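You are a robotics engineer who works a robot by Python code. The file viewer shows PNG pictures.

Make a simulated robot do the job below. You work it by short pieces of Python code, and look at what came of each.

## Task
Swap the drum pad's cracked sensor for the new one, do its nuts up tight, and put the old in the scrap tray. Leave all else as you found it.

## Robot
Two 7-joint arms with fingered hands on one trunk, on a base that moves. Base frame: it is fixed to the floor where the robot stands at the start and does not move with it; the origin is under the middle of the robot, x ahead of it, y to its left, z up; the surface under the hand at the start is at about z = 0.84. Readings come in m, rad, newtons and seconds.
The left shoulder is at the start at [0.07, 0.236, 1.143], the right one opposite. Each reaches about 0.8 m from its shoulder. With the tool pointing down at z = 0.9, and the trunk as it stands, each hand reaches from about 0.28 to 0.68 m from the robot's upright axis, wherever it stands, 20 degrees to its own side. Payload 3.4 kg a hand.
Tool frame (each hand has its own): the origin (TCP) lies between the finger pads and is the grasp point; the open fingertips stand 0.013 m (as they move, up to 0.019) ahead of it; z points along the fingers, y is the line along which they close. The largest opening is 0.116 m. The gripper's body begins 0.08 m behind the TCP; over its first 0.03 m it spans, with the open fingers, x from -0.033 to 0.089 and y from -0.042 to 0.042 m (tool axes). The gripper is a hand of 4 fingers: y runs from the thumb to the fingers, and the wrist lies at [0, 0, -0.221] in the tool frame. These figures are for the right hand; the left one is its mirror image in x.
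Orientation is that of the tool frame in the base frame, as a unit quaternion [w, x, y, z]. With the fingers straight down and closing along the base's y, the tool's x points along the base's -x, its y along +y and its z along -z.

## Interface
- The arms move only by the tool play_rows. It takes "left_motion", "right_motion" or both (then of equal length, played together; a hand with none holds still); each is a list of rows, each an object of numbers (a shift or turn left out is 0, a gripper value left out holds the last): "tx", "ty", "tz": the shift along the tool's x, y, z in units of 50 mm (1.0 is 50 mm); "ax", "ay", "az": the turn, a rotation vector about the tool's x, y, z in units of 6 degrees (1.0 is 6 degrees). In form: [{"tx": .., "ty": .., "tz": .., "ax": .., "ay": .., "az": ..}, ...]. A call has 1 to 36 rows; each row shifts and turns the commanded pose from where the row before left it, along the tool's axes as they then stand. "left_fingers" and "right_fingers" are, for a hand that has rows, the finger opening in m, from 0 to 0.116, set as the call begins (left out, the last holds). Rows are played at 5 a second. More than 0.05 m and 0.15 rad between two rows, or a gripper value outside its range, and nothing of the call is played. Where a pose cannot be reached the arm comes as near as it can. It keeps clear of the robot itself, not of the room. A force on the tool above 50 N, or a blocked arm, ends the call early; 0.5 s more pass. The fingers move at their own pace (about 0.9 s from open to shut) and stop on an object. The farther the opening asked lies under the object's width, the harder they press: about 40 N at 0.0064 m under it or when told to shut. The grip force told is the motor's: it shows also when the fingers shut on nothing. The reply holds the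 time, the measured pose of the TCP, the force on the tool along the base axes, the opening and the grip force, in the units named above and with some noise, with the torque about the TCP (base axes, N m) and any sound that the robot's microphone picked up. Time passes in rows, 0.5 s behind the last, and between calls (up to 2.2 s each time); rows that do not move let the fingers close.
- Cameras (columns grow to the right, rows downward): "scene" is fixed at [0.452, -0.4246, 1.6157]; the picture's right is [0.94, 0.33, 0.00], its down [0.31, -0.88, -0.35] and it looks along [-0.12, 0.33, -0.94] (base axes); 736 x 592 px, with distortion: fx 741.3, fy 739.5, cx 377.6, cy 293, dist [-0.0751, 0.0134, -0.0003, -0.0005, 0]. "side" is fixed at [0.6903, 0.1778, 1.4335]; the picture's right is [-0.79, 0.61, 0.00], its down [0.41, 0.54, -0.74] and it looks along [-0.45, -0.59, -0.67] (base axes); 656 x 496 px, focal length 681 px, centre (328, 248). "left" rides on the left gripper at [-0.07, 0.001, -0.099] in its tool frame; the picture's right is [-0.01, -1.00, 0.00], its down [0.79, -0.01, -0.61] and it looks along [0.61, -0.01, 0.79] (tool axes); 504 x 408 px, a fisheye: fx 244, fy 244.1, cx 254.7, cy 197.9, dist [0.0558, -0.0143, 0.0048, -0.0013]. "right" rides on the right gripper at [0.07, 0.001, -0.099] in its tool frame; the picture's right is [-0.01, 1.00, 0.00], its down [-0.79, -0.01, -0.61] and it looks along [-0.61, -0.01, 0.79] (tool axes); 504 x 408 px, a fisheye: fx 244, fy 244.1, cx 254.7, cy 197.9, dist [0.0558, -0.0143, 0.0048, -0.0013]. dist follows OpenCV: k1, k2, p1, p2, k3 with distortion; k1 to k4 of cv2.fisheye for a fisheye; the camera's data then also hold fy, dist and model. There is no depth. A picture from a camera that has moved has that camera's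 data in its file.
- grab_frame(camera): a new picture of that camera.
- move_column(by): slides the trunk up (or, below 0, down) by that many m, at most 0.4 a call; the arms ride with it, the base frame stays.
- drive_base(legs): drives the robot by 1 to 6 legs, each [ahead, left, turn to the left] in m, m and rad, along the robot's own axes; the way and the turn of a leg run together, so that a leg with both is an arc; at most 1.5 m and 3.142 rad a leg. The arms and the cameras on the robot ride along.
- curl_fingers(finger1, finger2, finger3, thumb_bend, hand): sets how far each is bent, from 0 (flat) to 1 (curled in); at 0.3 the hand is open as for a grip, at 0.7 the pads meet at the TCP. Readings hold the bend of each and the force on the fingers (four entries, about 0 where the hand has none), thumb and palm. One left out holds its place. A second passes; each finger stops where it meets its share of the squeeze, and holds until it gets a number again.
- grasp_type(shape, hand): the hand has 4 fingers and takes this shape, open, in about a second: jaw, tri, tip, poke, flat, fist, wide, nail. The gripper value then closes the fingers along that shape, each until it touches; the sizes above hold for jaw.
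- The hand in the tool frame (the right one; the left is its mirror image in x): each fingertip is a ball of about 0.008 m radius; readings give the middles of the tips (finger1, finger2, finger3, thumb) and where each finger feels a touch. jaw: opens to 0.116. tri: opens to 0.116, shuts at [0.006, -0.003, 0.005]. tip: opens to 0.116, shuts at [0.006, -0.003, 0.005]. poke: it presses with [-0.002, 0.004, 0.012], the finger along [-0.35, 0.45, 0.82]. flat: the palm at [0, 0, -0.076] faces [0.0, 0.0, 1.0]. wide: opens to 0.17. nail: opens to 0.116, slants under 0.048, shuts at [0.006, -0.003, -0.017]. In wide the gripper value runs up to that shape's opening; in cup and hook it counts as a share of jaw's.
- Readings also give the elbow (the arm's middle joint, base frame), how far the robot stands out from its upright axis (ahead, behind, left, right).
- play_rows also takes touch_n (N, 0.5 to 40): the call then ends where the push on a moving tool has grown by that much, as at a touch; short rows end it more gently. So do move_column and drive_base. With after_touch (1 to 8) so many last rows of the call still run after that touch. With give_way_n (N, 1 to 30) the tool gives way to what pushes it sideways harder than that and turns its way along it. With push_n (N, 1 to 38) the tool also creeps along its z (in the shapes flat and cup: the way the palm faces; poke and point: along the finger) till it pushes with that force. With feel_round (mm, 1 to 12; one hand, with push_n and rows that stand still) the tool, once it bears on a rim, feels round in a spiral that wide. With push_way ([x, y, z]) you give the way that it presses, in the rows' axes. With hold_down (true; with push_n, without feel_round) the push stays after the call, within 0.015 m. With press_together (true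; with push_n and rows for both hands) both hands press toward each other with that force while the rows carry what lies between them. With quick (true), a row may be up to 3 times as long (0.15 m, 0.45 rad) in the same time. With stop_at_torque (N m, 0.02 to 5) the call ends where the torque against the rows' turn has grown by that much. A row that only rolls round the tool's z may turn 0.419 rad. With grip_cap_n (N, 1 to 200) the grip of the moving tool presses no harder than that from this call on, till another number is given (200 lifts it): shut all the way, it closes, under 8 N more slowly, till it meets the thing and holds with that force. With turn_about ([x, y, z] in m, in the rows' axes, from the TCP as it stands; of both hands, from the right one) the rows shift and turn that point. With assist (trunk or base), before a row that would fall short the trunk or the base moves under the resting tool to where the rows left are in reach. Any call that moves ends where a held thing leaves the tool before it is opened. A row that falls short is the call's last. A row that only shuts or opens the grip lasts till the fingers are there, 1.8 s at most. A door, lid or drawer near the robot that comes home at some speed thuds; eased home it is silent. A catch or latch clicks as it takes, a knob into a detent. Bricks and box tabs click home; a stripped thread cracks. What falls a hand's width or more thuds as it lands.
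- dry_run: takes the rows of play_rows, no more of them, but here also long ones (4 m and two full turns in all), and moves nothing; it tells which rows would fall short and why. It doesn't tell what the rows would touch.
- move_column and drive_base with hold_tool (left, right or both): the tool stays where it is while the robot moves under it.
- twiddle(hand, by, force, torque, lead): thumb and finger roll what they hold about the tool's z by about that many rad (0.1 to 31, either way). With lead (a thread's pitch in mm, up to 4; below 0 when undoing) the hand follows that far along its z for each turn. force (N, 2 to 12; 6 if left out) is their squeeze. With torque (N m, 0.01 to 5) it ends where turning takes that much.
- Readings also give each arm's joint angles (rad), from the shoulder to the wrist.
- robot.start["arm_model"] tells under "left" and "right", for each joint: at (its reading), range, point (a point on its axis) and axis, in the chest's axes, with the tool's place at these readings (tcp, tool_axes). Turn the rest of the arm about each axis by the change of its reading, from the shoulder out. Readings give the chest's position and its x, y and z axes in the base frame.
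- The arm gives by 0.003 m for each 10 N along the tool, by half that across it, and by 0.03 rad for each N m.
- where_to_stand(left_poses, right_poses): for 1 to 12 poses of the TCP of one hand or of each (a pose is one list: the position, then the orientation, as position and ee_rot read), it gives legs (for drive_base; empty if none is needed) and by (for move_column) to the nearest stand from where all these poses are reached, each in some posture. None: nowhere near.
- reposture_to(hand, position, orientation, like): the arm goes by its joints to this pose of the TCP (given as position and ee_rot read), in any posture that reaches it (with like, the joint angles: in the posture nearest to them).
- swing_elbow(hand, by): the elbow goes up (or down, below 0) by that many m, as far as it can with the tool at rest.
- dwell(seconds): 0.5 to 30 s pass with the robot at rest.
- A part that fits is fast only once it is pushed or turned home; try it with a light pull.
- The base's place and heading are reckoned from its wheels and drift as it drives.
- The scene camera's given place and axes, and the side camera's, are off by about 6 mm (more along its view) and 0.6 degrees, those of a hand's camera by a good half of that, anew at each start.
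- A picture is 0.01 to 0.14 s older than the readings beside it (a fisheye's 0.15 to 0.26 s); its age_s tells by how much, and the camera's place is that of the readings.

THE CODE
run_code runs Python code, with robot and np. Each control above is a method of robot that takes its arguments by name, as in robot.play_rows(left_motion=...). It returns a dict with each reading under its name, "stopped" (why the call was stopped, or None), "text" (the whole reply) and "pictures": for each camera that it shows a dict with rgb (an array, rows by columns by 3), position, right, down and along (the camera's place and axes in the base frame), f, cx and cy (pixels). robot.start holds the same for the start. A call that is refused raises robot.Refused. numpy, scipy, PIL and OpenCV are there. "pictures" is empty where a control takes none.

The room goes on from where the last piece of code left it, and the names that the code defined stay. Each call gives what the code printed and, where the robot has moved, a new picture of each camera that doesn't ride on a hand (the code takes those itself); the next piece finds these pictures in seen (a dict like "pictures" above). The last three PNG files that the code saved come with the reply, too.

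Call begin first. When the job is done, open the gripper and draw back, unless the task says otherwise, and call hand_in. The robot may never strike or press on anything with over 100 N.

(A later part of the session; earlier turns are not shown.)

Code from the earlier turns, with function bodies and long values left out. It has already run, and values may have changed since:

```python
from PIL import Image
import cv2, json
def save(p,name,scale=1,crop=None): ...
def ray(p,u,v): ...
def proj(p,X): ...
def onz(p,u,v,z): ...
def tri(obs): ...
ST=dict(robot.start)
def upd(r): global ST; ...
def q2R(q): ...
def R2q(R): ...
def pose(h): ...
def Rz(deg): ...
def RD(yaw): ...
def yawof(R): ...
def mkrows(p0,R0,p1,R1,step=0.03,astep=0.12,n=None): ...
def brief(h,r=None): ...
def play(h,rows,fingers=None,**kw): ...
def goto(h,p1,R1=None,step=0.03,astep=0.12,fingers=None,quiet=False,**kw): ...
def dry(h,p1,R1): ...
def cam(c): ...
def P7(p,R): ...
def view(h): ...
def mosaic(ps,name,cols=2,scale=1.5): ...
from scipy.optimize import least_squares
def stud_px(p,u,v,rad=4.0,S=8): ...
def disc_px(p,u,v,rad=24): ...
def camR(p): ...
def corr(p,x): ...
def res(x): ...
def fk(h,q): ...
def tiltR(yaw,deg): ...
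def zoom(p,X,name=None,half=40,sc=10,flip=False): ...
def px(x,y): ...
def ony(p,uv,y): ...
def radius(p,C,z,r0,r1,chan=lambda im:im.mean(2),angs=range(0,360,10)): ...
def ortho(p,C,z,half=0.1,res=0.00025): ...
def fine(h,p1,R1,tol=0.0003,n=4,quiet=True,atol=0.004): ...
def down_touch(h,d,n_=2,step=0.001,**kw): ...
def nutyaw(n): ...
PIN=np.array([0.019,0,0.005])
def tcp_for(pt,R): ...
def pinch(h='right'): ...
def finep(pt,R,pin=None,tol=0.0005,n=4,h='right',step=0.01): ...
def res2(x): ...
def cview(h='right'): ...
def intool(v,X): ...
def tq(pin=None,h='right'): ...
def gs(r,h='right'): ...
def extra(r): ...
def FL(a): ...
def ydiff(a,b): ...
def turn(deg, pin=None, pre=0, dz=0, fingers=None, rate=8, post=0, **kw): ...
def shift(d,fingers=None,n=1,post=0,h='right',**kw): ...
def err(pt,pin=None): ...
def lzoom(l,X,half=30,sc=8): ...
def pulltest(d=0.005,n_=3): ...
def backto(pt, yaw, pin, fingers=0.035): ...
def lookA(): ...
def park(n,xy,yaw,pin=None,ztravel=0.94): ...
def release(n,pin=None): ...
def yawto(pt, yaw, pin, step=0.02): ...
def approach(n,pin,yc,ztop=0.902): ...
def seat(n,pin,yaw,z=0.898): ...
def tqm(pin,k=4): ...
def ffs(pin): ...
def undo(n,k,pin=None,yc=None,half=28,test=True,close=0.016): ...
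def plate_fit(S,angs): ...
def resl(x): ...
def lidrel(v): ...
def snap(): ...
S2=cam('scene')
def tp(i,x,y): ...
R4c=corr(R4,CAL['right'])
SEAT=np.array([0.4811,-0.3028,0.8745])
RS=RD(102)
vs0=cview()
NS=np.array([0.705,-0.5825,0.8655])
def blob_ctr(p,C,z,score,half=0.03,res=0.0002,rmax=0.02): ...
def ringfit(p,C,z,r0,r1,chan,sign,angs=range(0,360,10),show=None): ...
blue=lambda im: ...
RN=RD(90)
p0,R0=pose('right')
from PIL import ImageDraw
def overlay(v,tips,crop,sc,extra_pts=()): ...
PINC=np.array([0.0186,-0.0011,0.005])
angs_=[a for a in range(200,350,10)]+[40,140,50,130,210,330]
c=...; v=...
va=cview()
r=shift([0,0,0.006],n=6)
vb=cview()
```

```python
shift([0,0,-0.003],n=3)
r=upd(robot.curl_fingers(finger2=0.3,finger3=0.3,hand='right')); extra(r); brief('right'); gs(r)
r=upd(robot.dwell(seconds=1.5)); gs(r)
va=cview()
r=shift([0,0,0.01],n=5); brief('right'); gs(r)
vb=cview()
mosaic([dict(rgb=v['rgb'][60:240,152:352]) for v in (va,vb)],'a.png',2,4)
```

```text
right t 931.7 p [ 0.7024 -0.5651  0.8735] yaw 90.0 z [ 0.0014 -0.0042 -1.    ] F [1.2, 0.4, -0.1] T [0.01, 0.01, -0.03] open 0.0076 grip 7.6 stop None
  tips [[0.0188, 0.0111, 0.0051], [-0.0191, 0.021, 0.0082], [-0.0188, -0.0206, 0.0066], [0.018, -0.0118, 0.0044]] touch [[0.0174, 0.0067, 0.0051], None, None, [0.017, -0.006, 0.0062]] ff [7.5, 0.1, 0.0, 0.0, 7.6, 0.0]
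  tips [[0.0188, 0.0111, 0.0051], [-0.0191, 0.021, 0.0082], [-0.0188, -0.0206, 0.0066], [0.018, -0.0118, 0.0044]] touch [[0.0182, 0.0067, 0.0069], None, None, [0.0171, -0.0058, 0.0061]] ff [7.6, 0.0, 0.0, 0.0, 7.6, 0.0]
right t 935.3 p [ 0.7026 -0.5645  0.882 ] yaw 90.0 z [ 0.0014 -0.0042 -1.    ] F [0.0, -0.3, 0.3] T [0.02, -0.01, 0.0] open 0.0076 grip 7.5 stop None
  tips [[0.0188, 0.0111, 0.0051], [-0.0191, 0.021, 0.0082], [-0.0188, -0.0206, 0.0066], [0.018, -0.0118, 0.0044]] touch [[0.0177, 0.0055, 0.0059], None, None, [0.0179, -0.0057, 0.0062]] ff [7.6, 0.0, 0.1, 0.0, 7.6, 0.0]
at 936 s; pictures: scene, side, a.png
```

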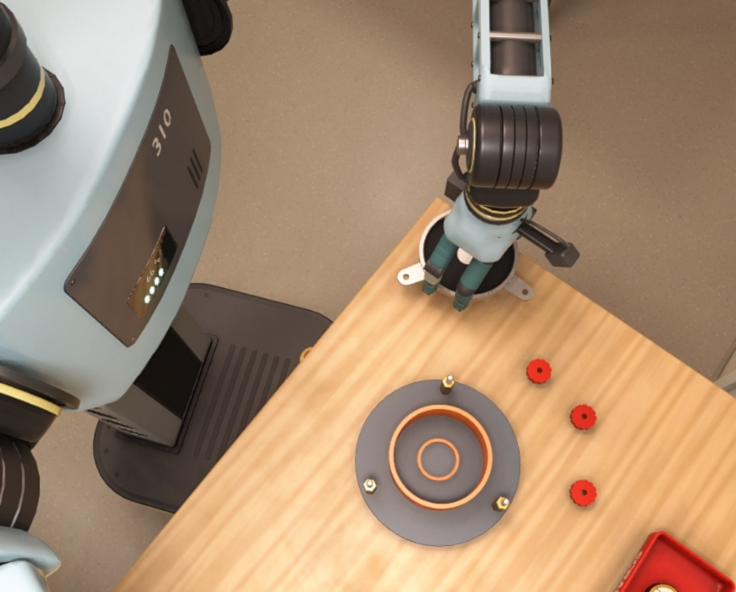

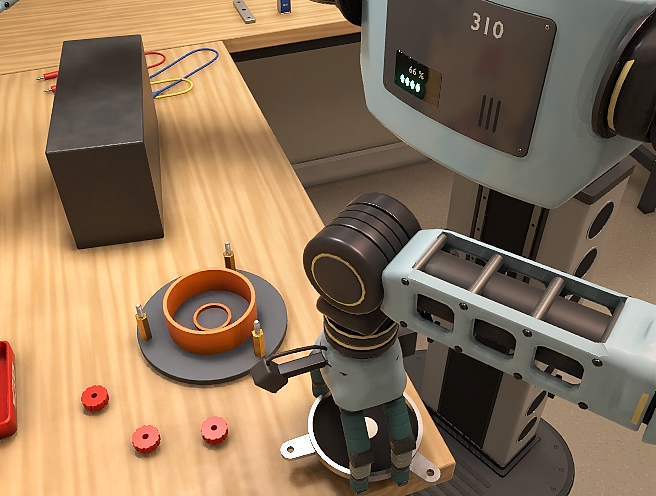

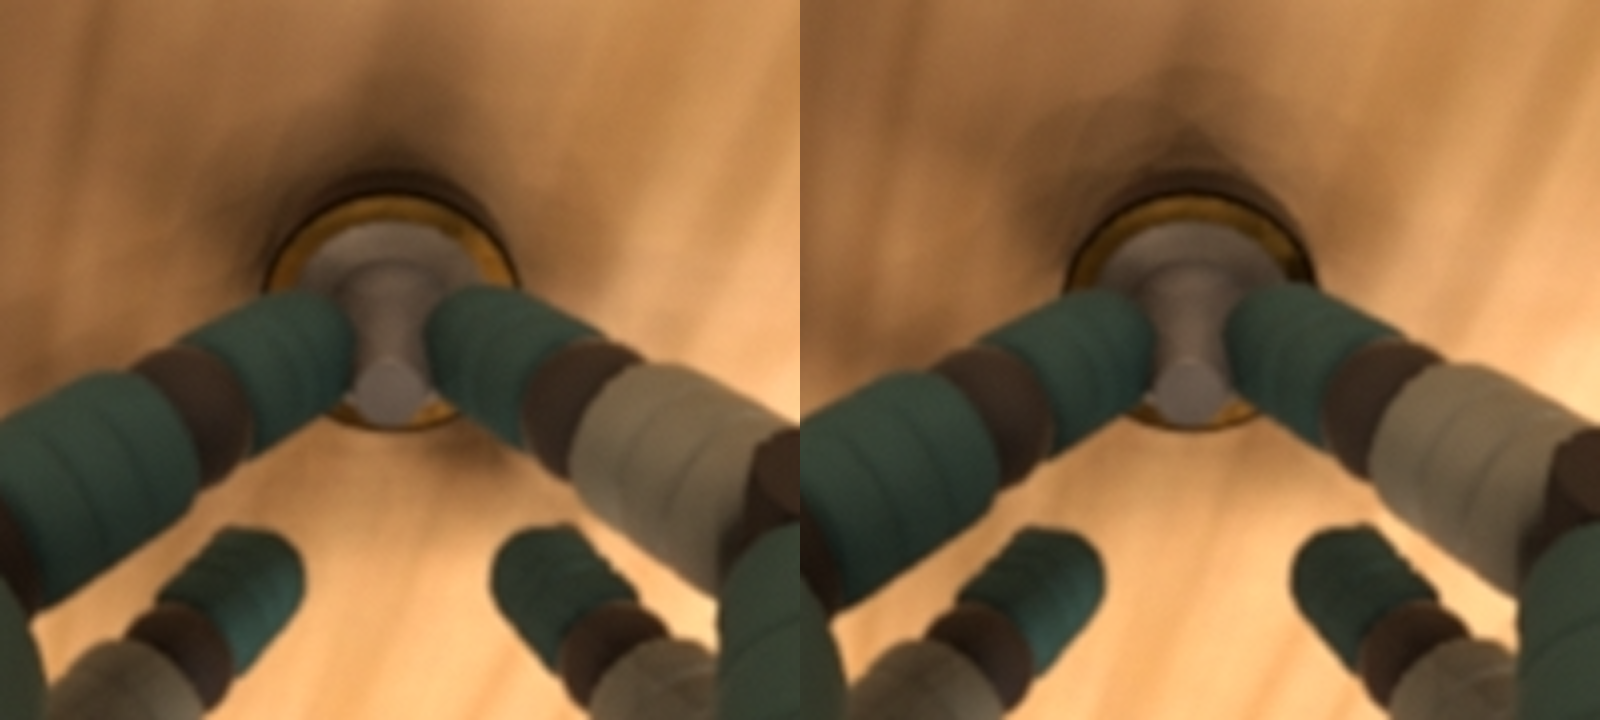

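```python
shift([0,0,-0.008],n=4)
for i in range(6):
    r=upd(robot.curl_fingers(finger2=0.3,finger3=0.3,hand='right')); extra(r); print(ST['right_bend']); gs(r)
    if ST['right_fingertips'][1][1]>0.063: break
```

```text
[0.68, 0.51, 0.51, 0.67]
  tips [[0.0188, 0.0111, 0.0051], [-0.0191, 0.0348, 0.0089], [-0.0193, -0.0344, 0.0091], [0.018, -0.0118, 0.0044]] touch [[0.0179, 0.0059, 0.0053], None, None, [0.0168, -0.0058, 0.0056]] ff [7.6, 0.0, 0.0, 0.0, 7.6, 0.1]
[0.68, 0.43, 0.43, 0.67]
  tips [[0.0188, 0.0111, 0.0051], [-0.0189, 0.047, 0.0081], [-0.0191, -0.0473, 0.0081], [0.018, -0.0118, 0.0044]] touch [[0.0178, 0.0063, 0.0063], None, None, [0.0173, -0.0062, 0.006]] ff [7.6, 0.0, 0.0, 0.1, 7.6, 0.0]
[0.68, 0.35, 0.36, 0.67]
  tips [[0.0188, 0.0111, 0.0051], [-0.0188, 0.0585, 0.0062], [-0.0184, -0.0579, 0.0063], [0.018, -0.0118, 0.0044]] touch [[0.019, 0.0067, 0.006], None, None, [0.0172, -0.0062, 0.0062]] ff [7.6, 0.1, 0.1, 0.0, 7.6, 0.1]
[0.68, 0.33, 0.31, 0.67]
  tips [[0.0188, 0.0111, 0.0051], [-0.0189, 0.061, 0.0067], [-0.0188, -0.0642, 0.0057], [0.018, -0.0118, 0.0044]] touch [[0.018, 0.0062, 0.0061], None, None, [0.0171, -0.0062, 0.0058]] ff [7.5, 0.1, 0.0, 0.1, 7.6, 0.0]
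[0.68, 0.31, 0.3, 0.67]
  tips [[0.0188, 0.0111, 0.0051], [-0.0181, 0.0641, 0.0049], [-0.0191, -0.0661, 0.0053], [0.018, -0.0118, 0.0044]] touch [[0.0187, 0.0062, 0.0061], None, None, [0.017, -0.0059, 0.0062]] ff [7.6, 0.0, 0.1, 0.0, 7.6, 0.0]
at 942 s; pictures: scene, side
```

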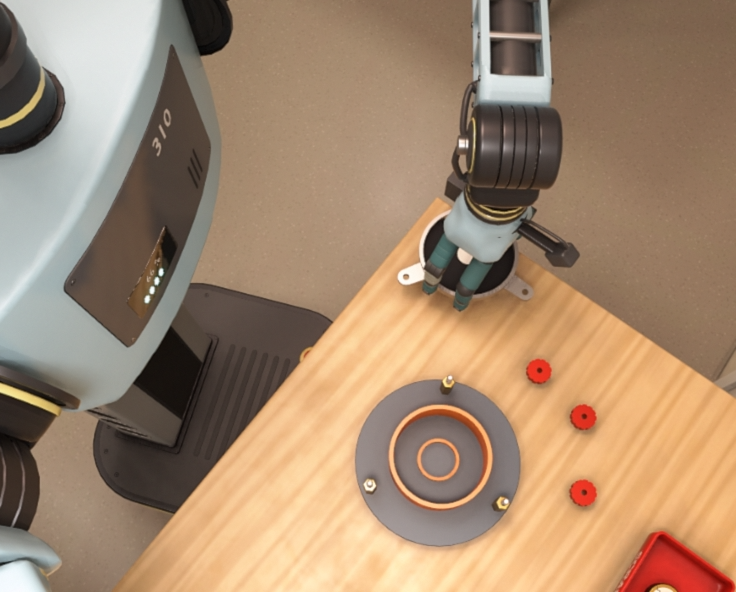

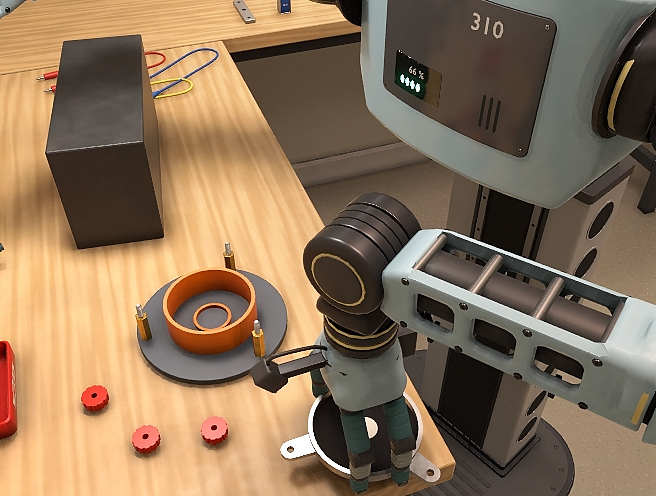

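```python
p0,R0=pose('right'); goto('right',[p0[0],p0[1],0.955],R0,step=0.012,quiet=True)
goto('right',[0.68,-0.36,0.955],RS,step=0.015,quiet=True)
r=goto('right',tcp_for(SEAT+[0,0,0.07],RS),RS,step=0.015); gs(r)
def held(v,zt=0.0163):
    tp_,tR=v['tool']; X=tp_+tR@np.array([0.0186,-0.001,zt]); y=yawof(tR)
    c=ringfit(v,X,X[2],0.011,0.016,blue,-1,[y+180+a for a in range(-55,60,8)]); return np.r_[c[0],X[2]],c
def held2(v,zt=0.0163):
    # fixed-radius fit of the dark rim, front arc and back bit
    tp_,tR=v['tool']; X=tp_+tR@np.array([0.0186,-0.001,zt]); y=yawof(tR); an=[y+180+a for a in range(-60,61,6)]
    for it in range(3):
        rs,pr=radius(v,X,X[2],0.011,0.016,blue,an); g=-np.gradient(cv2.GaussianBlur(pr,(9,1),2),axis=1); r_=rs[g[:,2:-2].argmax(1)+2]
        a=np.radians(an); A=np.c_[np.cos(a),np.sin(a)]; s=least_squares(lambda x:A@x+0.01355-r_,[0,0],loss='soft_l1',f_scale=0.0002,x_scale=0.001); X[:2]+=s.x
    return X,np.median(abs(s.fun))
orange=lambda im:im[...,0]-im[...,2]
def seatfit(v):
    y=yawof(v['tool'][1]); an=[y+180+a for a in range(-100,101,8)]
    a=ringfit(v,SEAT,0.8545,0.0195,0.025,orange,-1,an); b=ringfit(v,SEAT,0.884,0.047,0.054,orange,-1,[y+180+a for a in range(-80,81,8)])
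    return a,b
v=cview(); X,m=held2(v); print(X,m,intool(v,X),seatfit(v))
save(v,'a.png',4,(152,20,352,200))
```

```text
right t 951.2 p [ 0.4768 -0.2847  0.949 ] yaw 102.2 z [-0.0013 -0.0016 -1.    ] F [-0.5, 1.0, -0.3] T [0.02, 0.04, 0.0] open 0.0074 grip 7.7 stop None
  tips [[0.0188, 0.0111, 0.0051], [-0.0181, 0.0641, 0.0049], [-0.0193, -0.0655, 0.0044], [0.0172, -0.0105, 0.0042]] touch [[0.0182, 0.0067, 0.0061], None, None, [0.0171, -0.006, 0.0059]] ff [7.3, 0.1, 0.0, 0.0, 7.3, 0.0]
[ 0.4811 -0.3041  0.9326] 0.00033565480993366474 [ 0.0197 -0.      0.0163] ((array([ 0.4797, -0.3014]), 0.0213, 2e-05), (array([ 0.4796, -0.3013]), 0.0507, 6e-05))
at 952 s; pictures: scene, side, a.png
```

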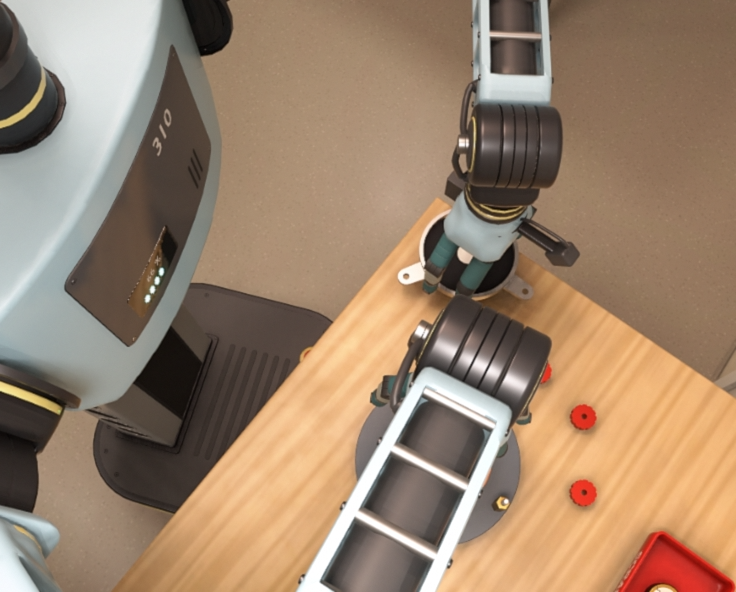

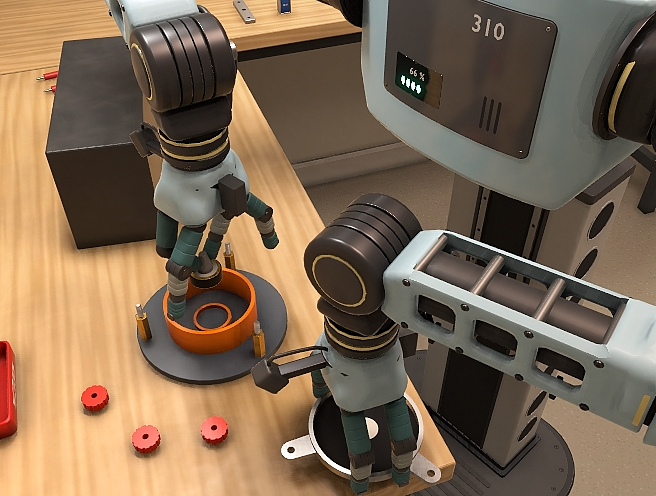

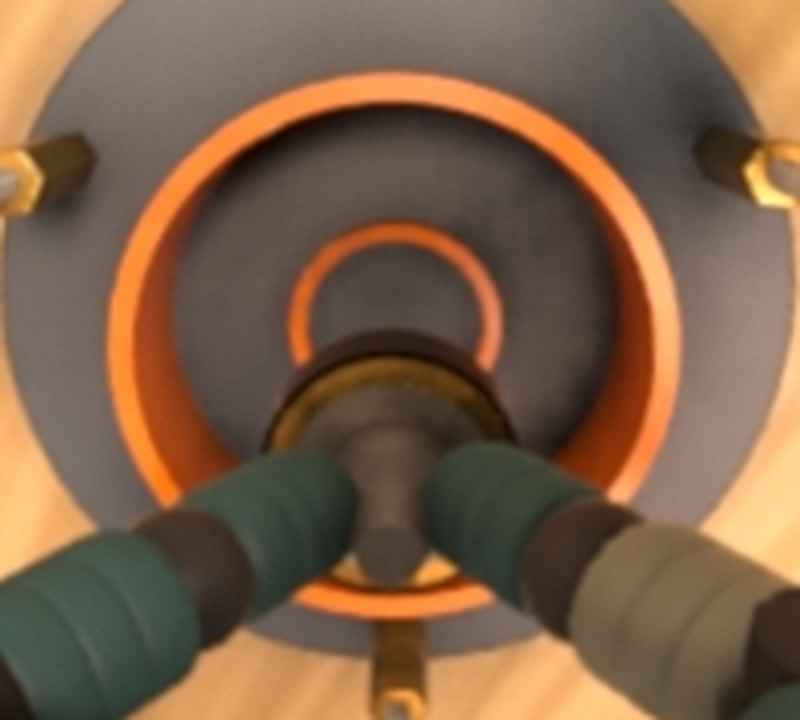

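```python
def held3(v,zt=0.0163):
    tp_,tR=v['tool']; X=tp_+tR@np.array([0.0186,-0.001,zt]); y=yawof(tR); an=[y+180+a for a in range(-66,67,6)]+[y+a for a in (-25,-20,20,25)][:0]
    red=lambda im:im[...,0]
    for it in range(3):
        rs,pr=radius(v,X,X[2],0.0148,0.019,red,an); g=-np.gradient(cv2.GaussianBlur(pr,(9,1),1.5),axis=1); r_=rs[g[:,2:-2].argmax(1)+2]
        a=np.radians(an); A=np.c_[np.cos(a),np.sin(a)]; s=least_squares(lambda x:A@x+0.0167-r_,[0,0],loss='soft_l1',f_scale=0.0002,x_scale=0.001); X[:2]+=s.x
    return X,np.median(abs(s.fun))
for w in (va,vb,v):
    X,m=held2(w); X3,m3=held3(w); print(intool(w,X),m,intool(w,X3),m3)
HS=intool(v,held3(v)[0])
tg=np.array([0.4800,-0.3016,0.8634+0.010])
goto('right',tg+[0,0,0.012]-RS@HS,RS,step=0.008,quiet=True)
print(finep(tg,RS,HS,tol=0.0007,n=2,step=0.003))
for i in range(5):
    v=cview(); X,m=held3(v); a,b=seatfit(v); d=np.r_[(a[0]+b[0])/2-X[:2],0]; print(X,a,b,d*1000)
    if np.linalg.norm(d)<0.0006: break
    shift(d*0.8,post=1)
save(v,'a.png',4,(152,50,352,200)); save(cam('side'),'b.png',4,(110,200,330,400))
```

```text
[0.0178 0.0006 0.0163] 3.794675092772502e-05 [0.0176 0.0005 0.0163] 0.0001113938728930508
[0.0168 0.0001 0.0163] 7.863554356291047e-05 [0.0167 0.0001 0.0163] 0.000101800133967659
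[ 0.0197 -0.      0.0163] 0.00033565480993366474 [0.0168 0.0013 0.0163] 0.00015352334746092378
[ 0.2627  0.3195 -0.0982]
[ 0.4817 -0.3008  0.8733] (array([ 0.4809, -0.3009]), 0.0214, 0.0001) (array([ 0.4807, -0.3007]), 0.0512, 0.0) [-0.9015 -0.03    0.    ]
[ 0.4818 -0.3009  0.8733] (array([ 0.4808, -0.301 ]), 0.0215, 9e-05) (array([ 0.4807, -0.3008]), 0.0511, 6e-05) [-1.0659  0.0049  0.    ]
[ 0.4811 -0.3007  0.8718] (array([ 0.4812, -0.3013]), 0.0213, 7e-05) (array([ 0.4811, -0.301 ]), 0.0509, 3e-05) [ 0.0291 -0.4003  0.    ]
at 958 s; pictures: scene, side, a.png, b.png
```

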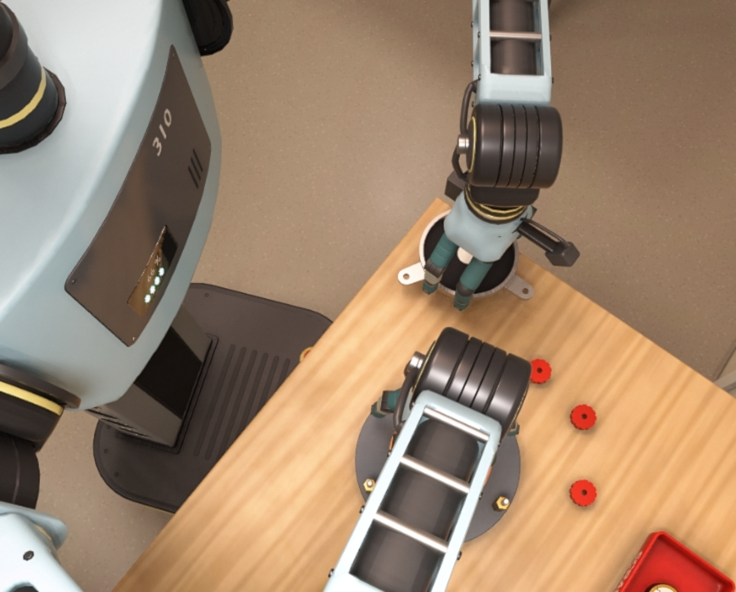

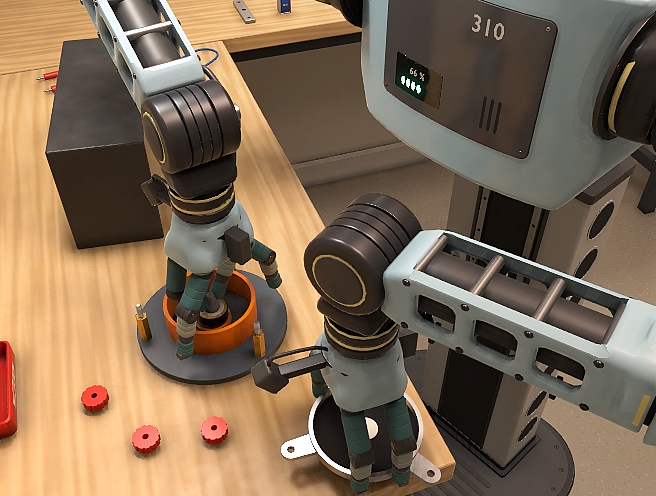

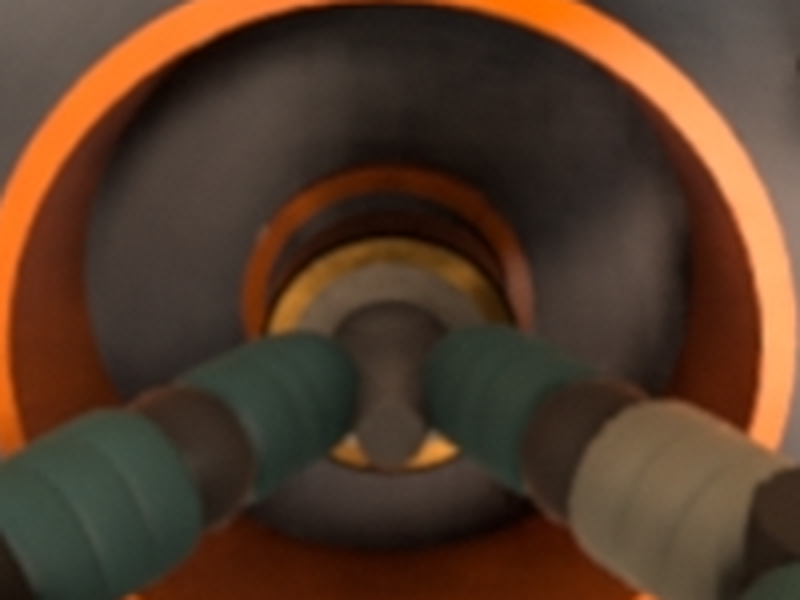

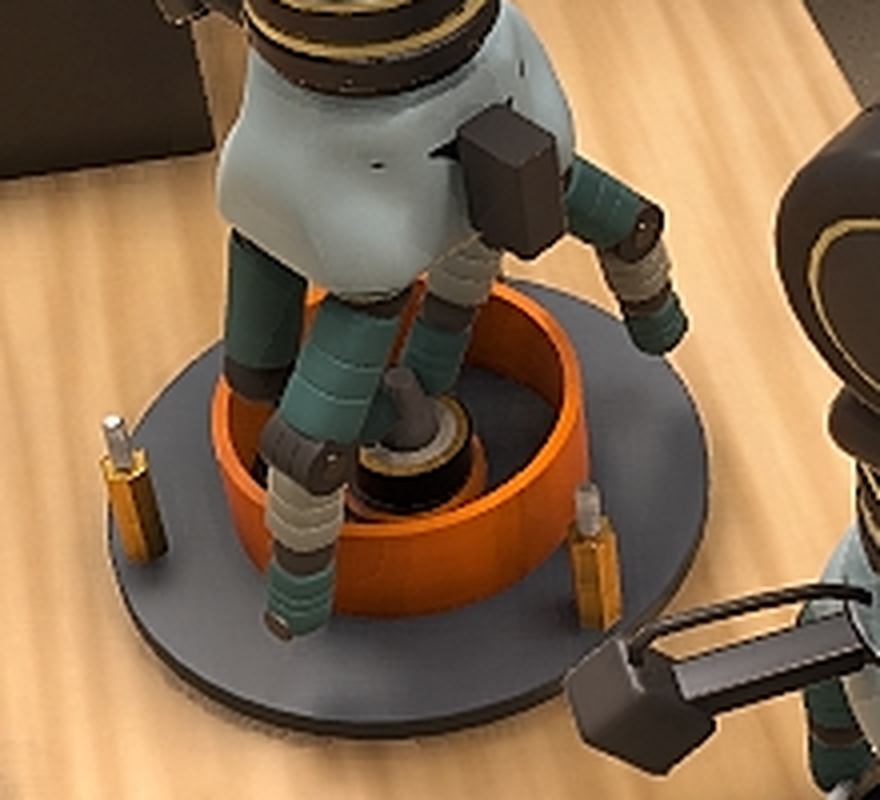

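```python
r=down_touch('right',0.013,2,step=0.0008); brief('right'); gs(r)
v=cview(); X,m=held3(v); print(X,seatfit(v),ST['right_mean force'])
mosaic([dict(rgb=w['rgb'][60:220,152:352]) for w in (vs0,v)],'a.png',2,4); save(cam('side'),'b.png',4,(110,200,330,400))
```

```text
>> stopped in row 7 (right hand): the force on the tool changed by as much as was asked; the commanded pose now lies on the row's line, as far along as the tool got
right t 959.5 p [ 0.4765 -0.2856  0.8871] yaw 101.8 z [-0.0049  0.0066 -1.    ] F [0.7, 0.2, -0.6] T [0.04, 0.02, -0.03] open 0.0072 grip 7.5 stop stopped in row 7 (right hand): the force on the tool changed by as much as was asked; the commanded pose now lies on the row's line, as far along as the tool got
  tips [[0.0188, 0.0111, 0.0051], [-0.0181, 0.0641, 0.0049], [-0.0193, -0.0655, 0.0044], [0.0172, -0.0105, 0.0042]] touch [[0.0183, 0.0065, 0.0056], None, None, [0.0174, -0.0062, 0.0056]] ff [7.5, 0.0, 0.0, 0.0, 7.6, 0.0]
[ 0.4809 -0.3014  0.8707] ((array([ 0.4802, -0.301 ]), 0.0214, 8e-05), (array([ 0.4801, -0.3008]), 0.0511, 5e-05)) [0.11, -0.24, -0.2]
at 960 s; pictures: scene, side, a.png, b.png
```

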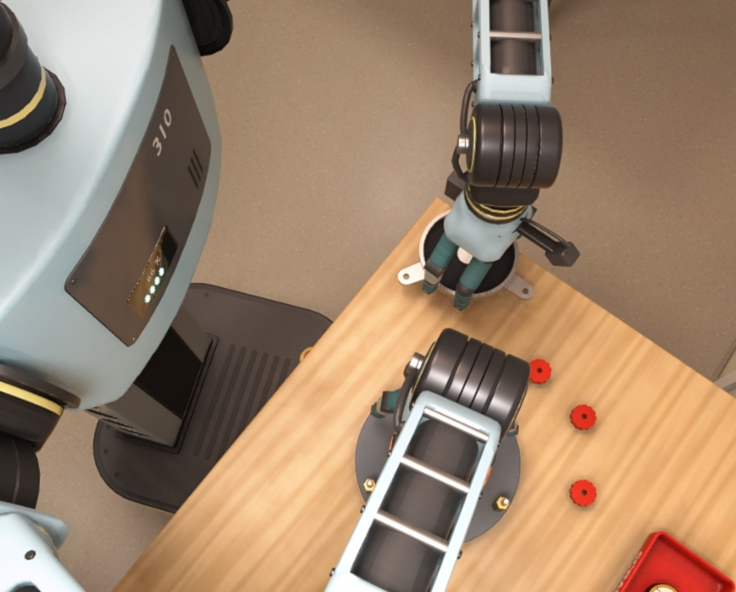

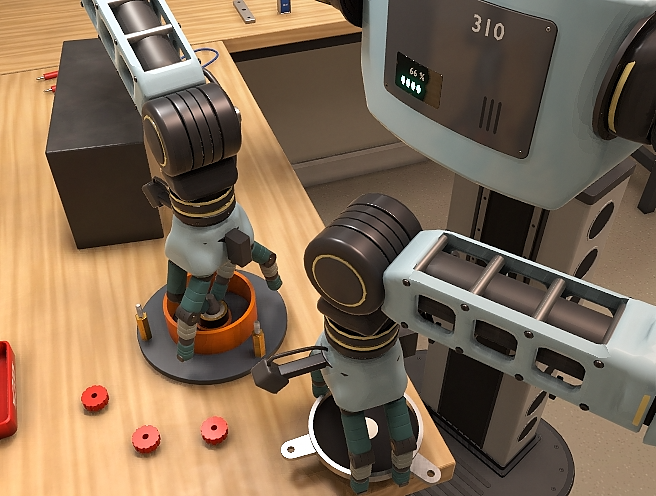

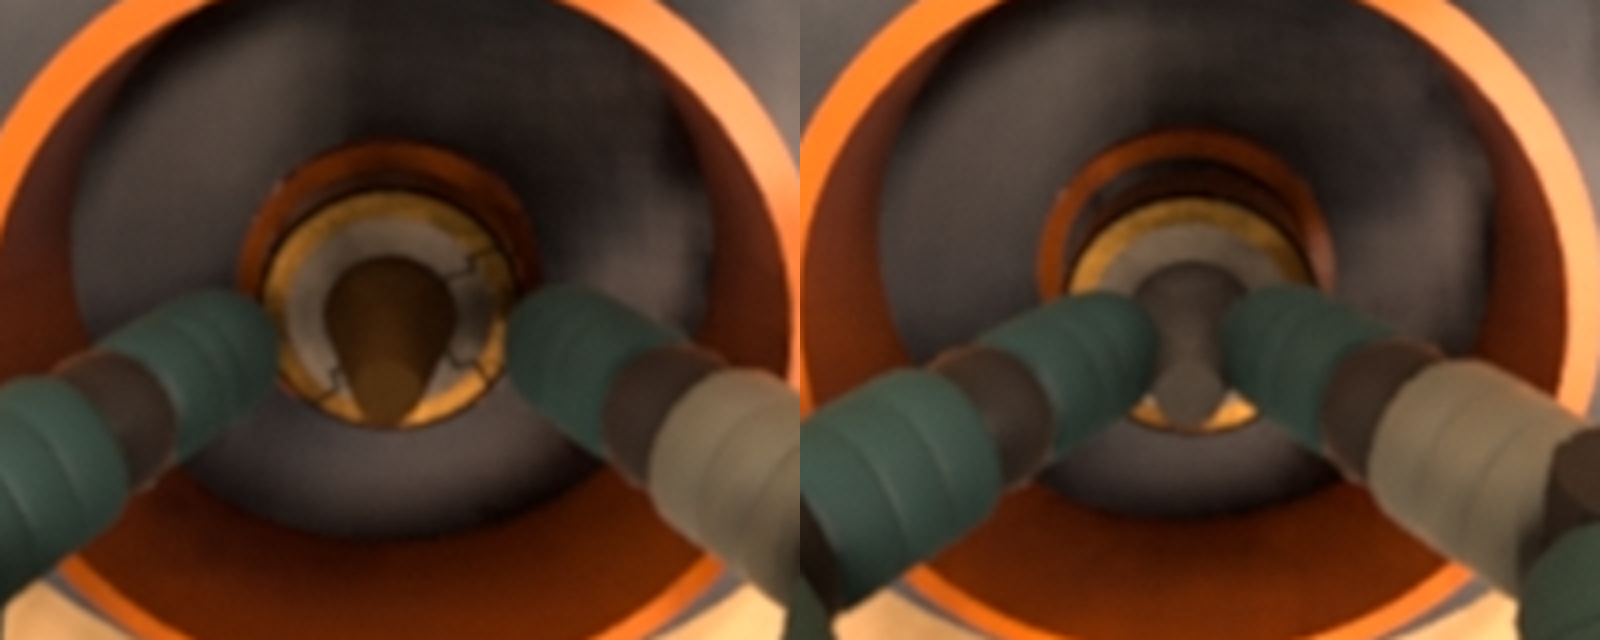

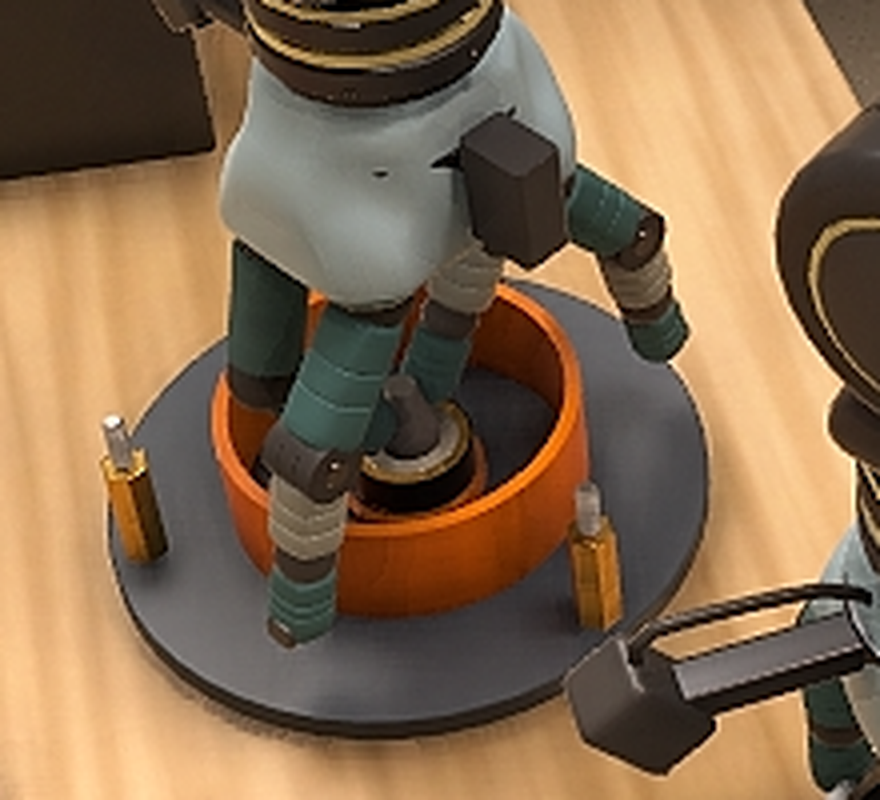

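```python
y=yawof(v['tool'][1]); an=[y+180+a for a in range(-60,61,8)]
C=(seatfit(v)[0][0]+seatfit(v)[1][0])/2
for z in (0.8545,0.856):
    rs,pr=radius(v,C,z,0.012,0.025,orange,an); print(z,np.round(rs[np.gradient(cv2.GaussianBlur(pr,(7,1),1.2),axis=1).argmax(1)]*1000,1))
im=ortho(v,C,0.8555,0.03,0.00006).astype(float); im=np.clip((im/255)**0.6*255*1.15,0,255).astype(np.uint8); im=Image.fromarray(im); d=ImageDraw.Draw(im)
for r_,col in ((0.0172,(0,255,255)),(0.0213,(255,255,0))):
    k=r_/0.00006; d.ellipse((500-k,500-k,500+k,500+k),outline=col)
im.save('a.png')
save(S2,'b.png',14,(410,430,470,490))
print(ringfit(R4c,[0.705,-0.5825,0],0.854,0.015,0.02,lambda im:im[...,0],1,list(range(-80,81,10))))
```

```text
0.8545 [18.6 18.6 18.4 18.  18.  18.  18.  18.  18.  18.2 18.2 18.2 18.2 18.4 18.4 18.4]
0.856 [18.6 18.6 18.6 18.4 18.4 18.4 18.4 18.4 18.4 18.4 18.6 18.6 18.4 18.4 18.4 18.4]
(array([ 0.7052, -0.5833]), 0.0186, 0.00016)
at 960 s; pictures: a.png, b.png
```

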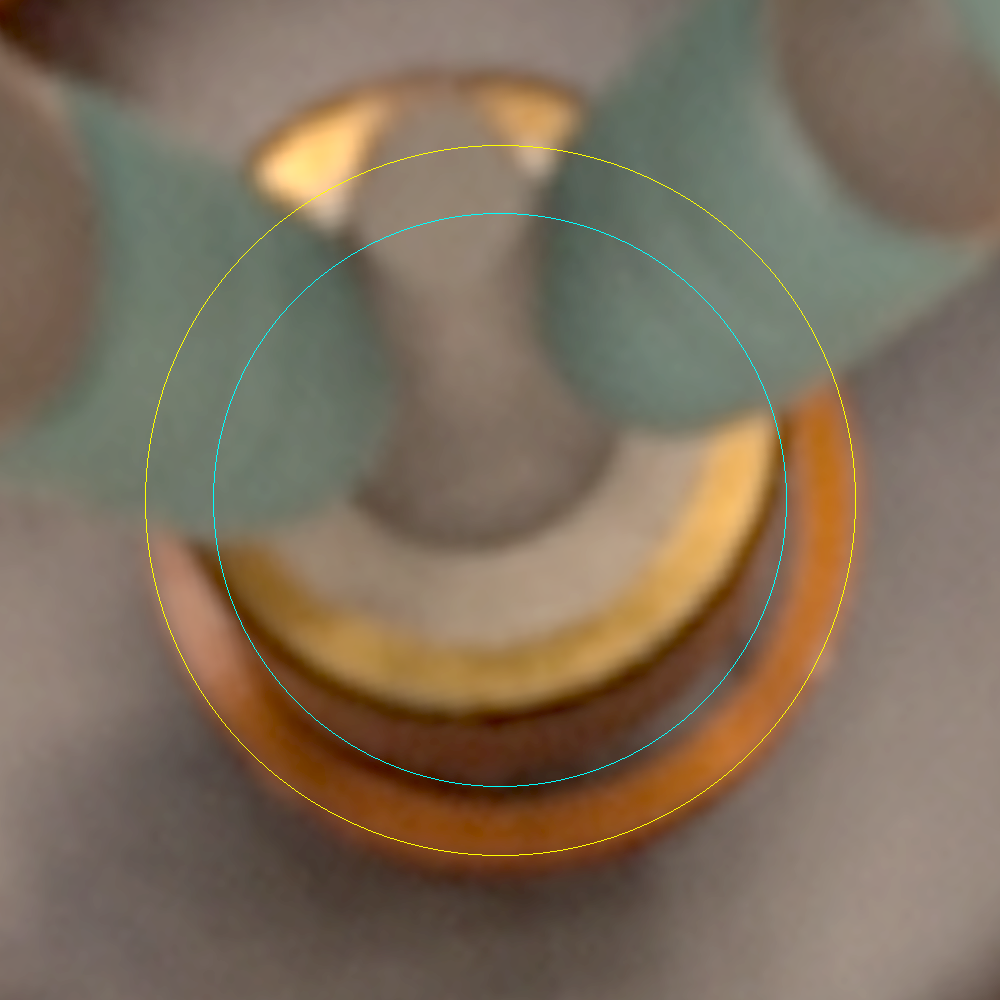

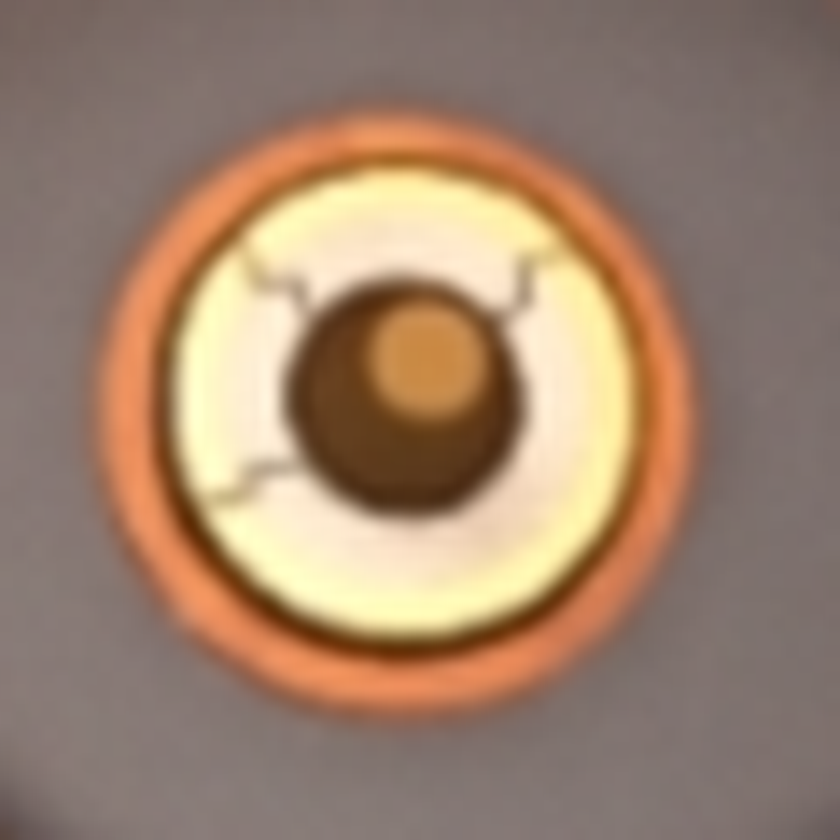

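```python
def seatpic(v):
    a,b=seatfit(v); C=(a[0]+b[0])/2
    im=ortho(v,C,0.8555,0.03,0.00008).astype(float); im=np.clip((im/255)**0.6*255*1.15,0,255).astype(np.uint8); im=Image.fromarray(im); d=ImageDraw.Draw(im)
    k=0.0175/0.00008; d.ellipse((375-k,375-k,375+k,375+k),outline=(0,255,255))
    return np.array(im)
shift([0.0012,-0.0003,0.0],post=1); brief('right')
v1=cview()
r=down_touch('right',0.011,2.5,step=0.0008); brief('right'); gs(r)
v2=cview(); print(ST['right_mean force'])
Image.fromarray(np.hstack([seatpic(v1),seatpic(v2)])).save('a.png')
```

```text
right t 960.6 p [ 0.4773 -0.2859  0.8855] yaw 101.8 z [-0.0049  0.0066 -1.    ] F [-1.3, -0.1, 0.2] T [-0.02, 0.02, -0.02] open 0.0072 grip 7.3 stop None
  >> stopped in row 4 (right hand): the force on the tool changed by as much as was asked; the commanded pose now lies on the row's line, as far along as the tool got
right t 962.4 p [ 0.4774 -0.2863  0.8853] yaw 101.8 z [-0.0062  0.005  -1.    ] F [0.2, 0.0, -0.4] T [0.02, -0.01, -0.01] open 0.0072 grip 7.5 stop stopped in row 4 (right hand): the force on the tool changed by as much as was asked; the commanded pose now lies on the row's line, as far along as the tool got
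  tips [[0.0188, 0.0111, 0.0051], [-0.0181, 0.0641, 0.0049], [-0.0193, -0.0655, 0.0044], [0.0172, -0.0105, 0.0042]] touch [[0.0175, 0.0053, 0.0069], None, None, [0.017, -0.0067, 0.0061]] ff [7.7, 0.0, 0.0, 0.0, 7.4, 0.0]
[-0.61, -0.43, 0.78]
at 963 s; pictures: scene, side, a.png
```

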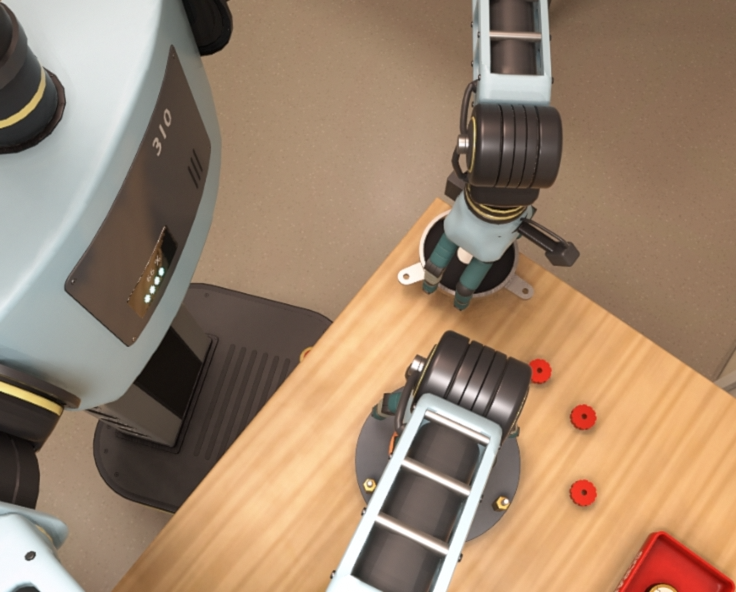

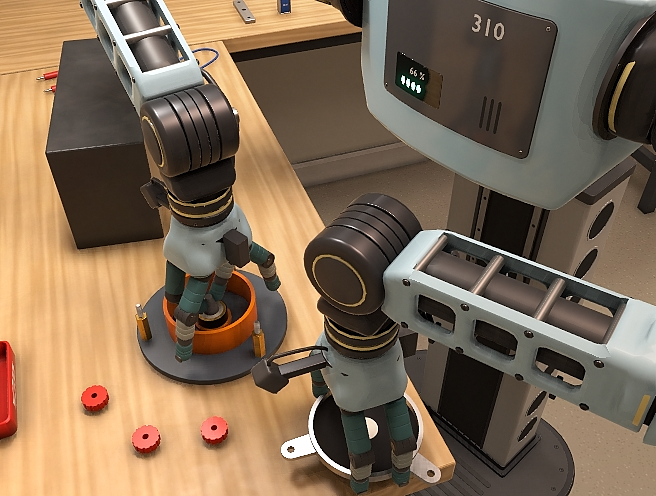

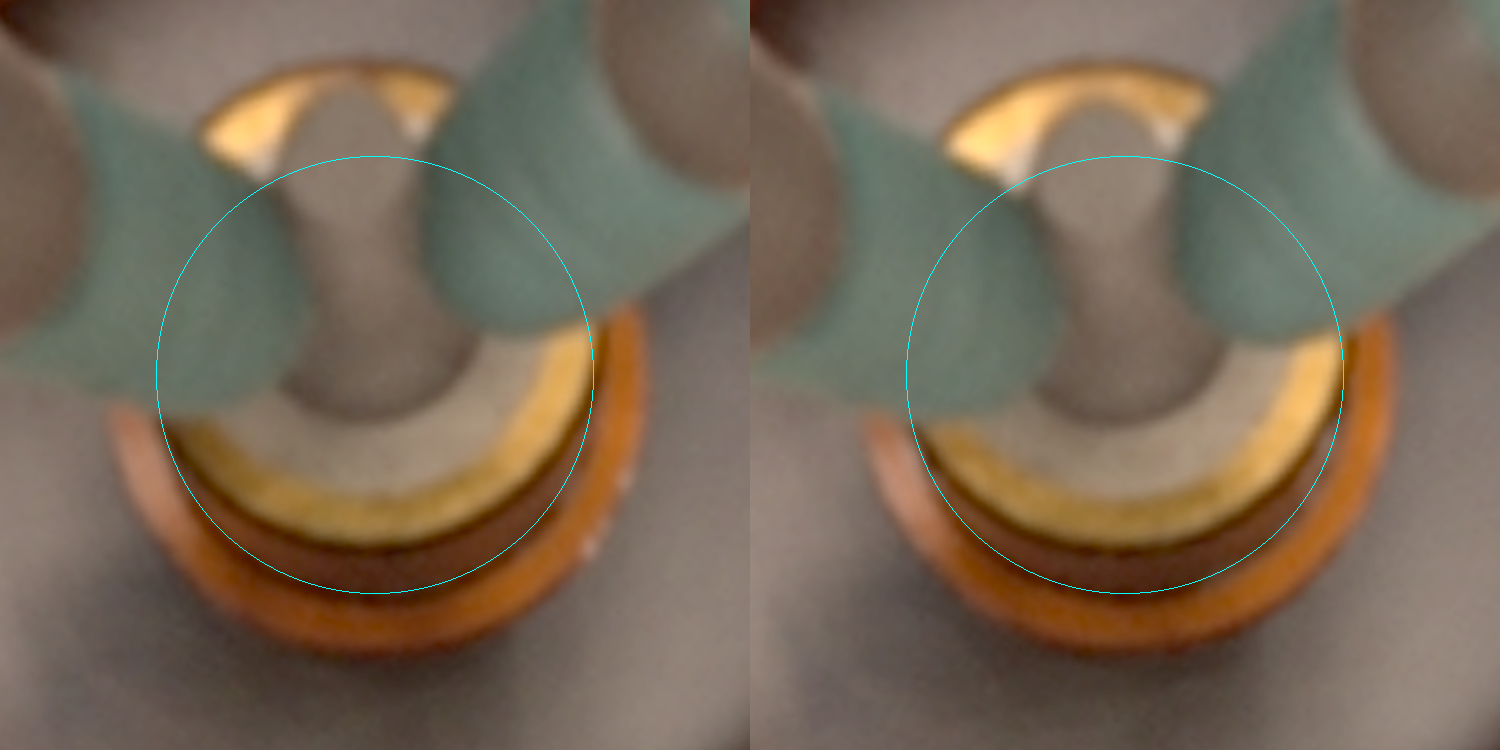

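```python
shift([0.0002,-0.001,0.001],post=1); brief('right')
v1=cview()
r=down_touch('right',0.011,2.5,step=0.0008); brief('right'); gs(r)
v2=cview(); print(ST['right_mean force'])
Image.fromarray(np.hstack([seatpic(v1),seatpic(v2)])).save('a.png'); save(cam('side'),'b.png',8,(160,265,260,345))
```

```text
right t 963.4 p [ 0.4782 -0.2858  0.8862] yaw 101.8 z [-0.0049  0.0066 -1.    ] F [-0.2, -0.9, 0.5] T [-0.04, -0.01, -0.02] open 0.0072 grip 7.2 stop None
  >> stopped in row 9 (right hand): the force on the tool changed by as much as was asked; the commanded pose now lies on the row's line, as far along as the tool got
right t 966.2 p [ 0.4779 -0.2844  0.8823] yaw 101.8 z [-0.0062  0.005  -1.    ] F [-0.2, -0.1, 2.3] T [-0.06, 0.01, 0.03] open 0.0071 grip 8.0 stop stopped in row 9 (right hand): the force on the tool changed by as much as was asked; the commanded pose now lies on the row's line, as far along as the tool got
  tips [[0.0188, 0.0111, 0.0051], [-0.0181, 0.0641, 0.0049], [-0.0193, -0.0655, 0.0044], [0.0172, -0.0105, 0.0042]] touch [[0.0171, 0.0063, 0.0064], None, None, [0.0178, -0.0063, 0.0065]] ff [7.9, 0.1, 0.0, 0.0, 7.9, 0.0]
[0.08, -0.15, 1.28]
at 967 s; pictures: scene, side, a.png, b.png
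```

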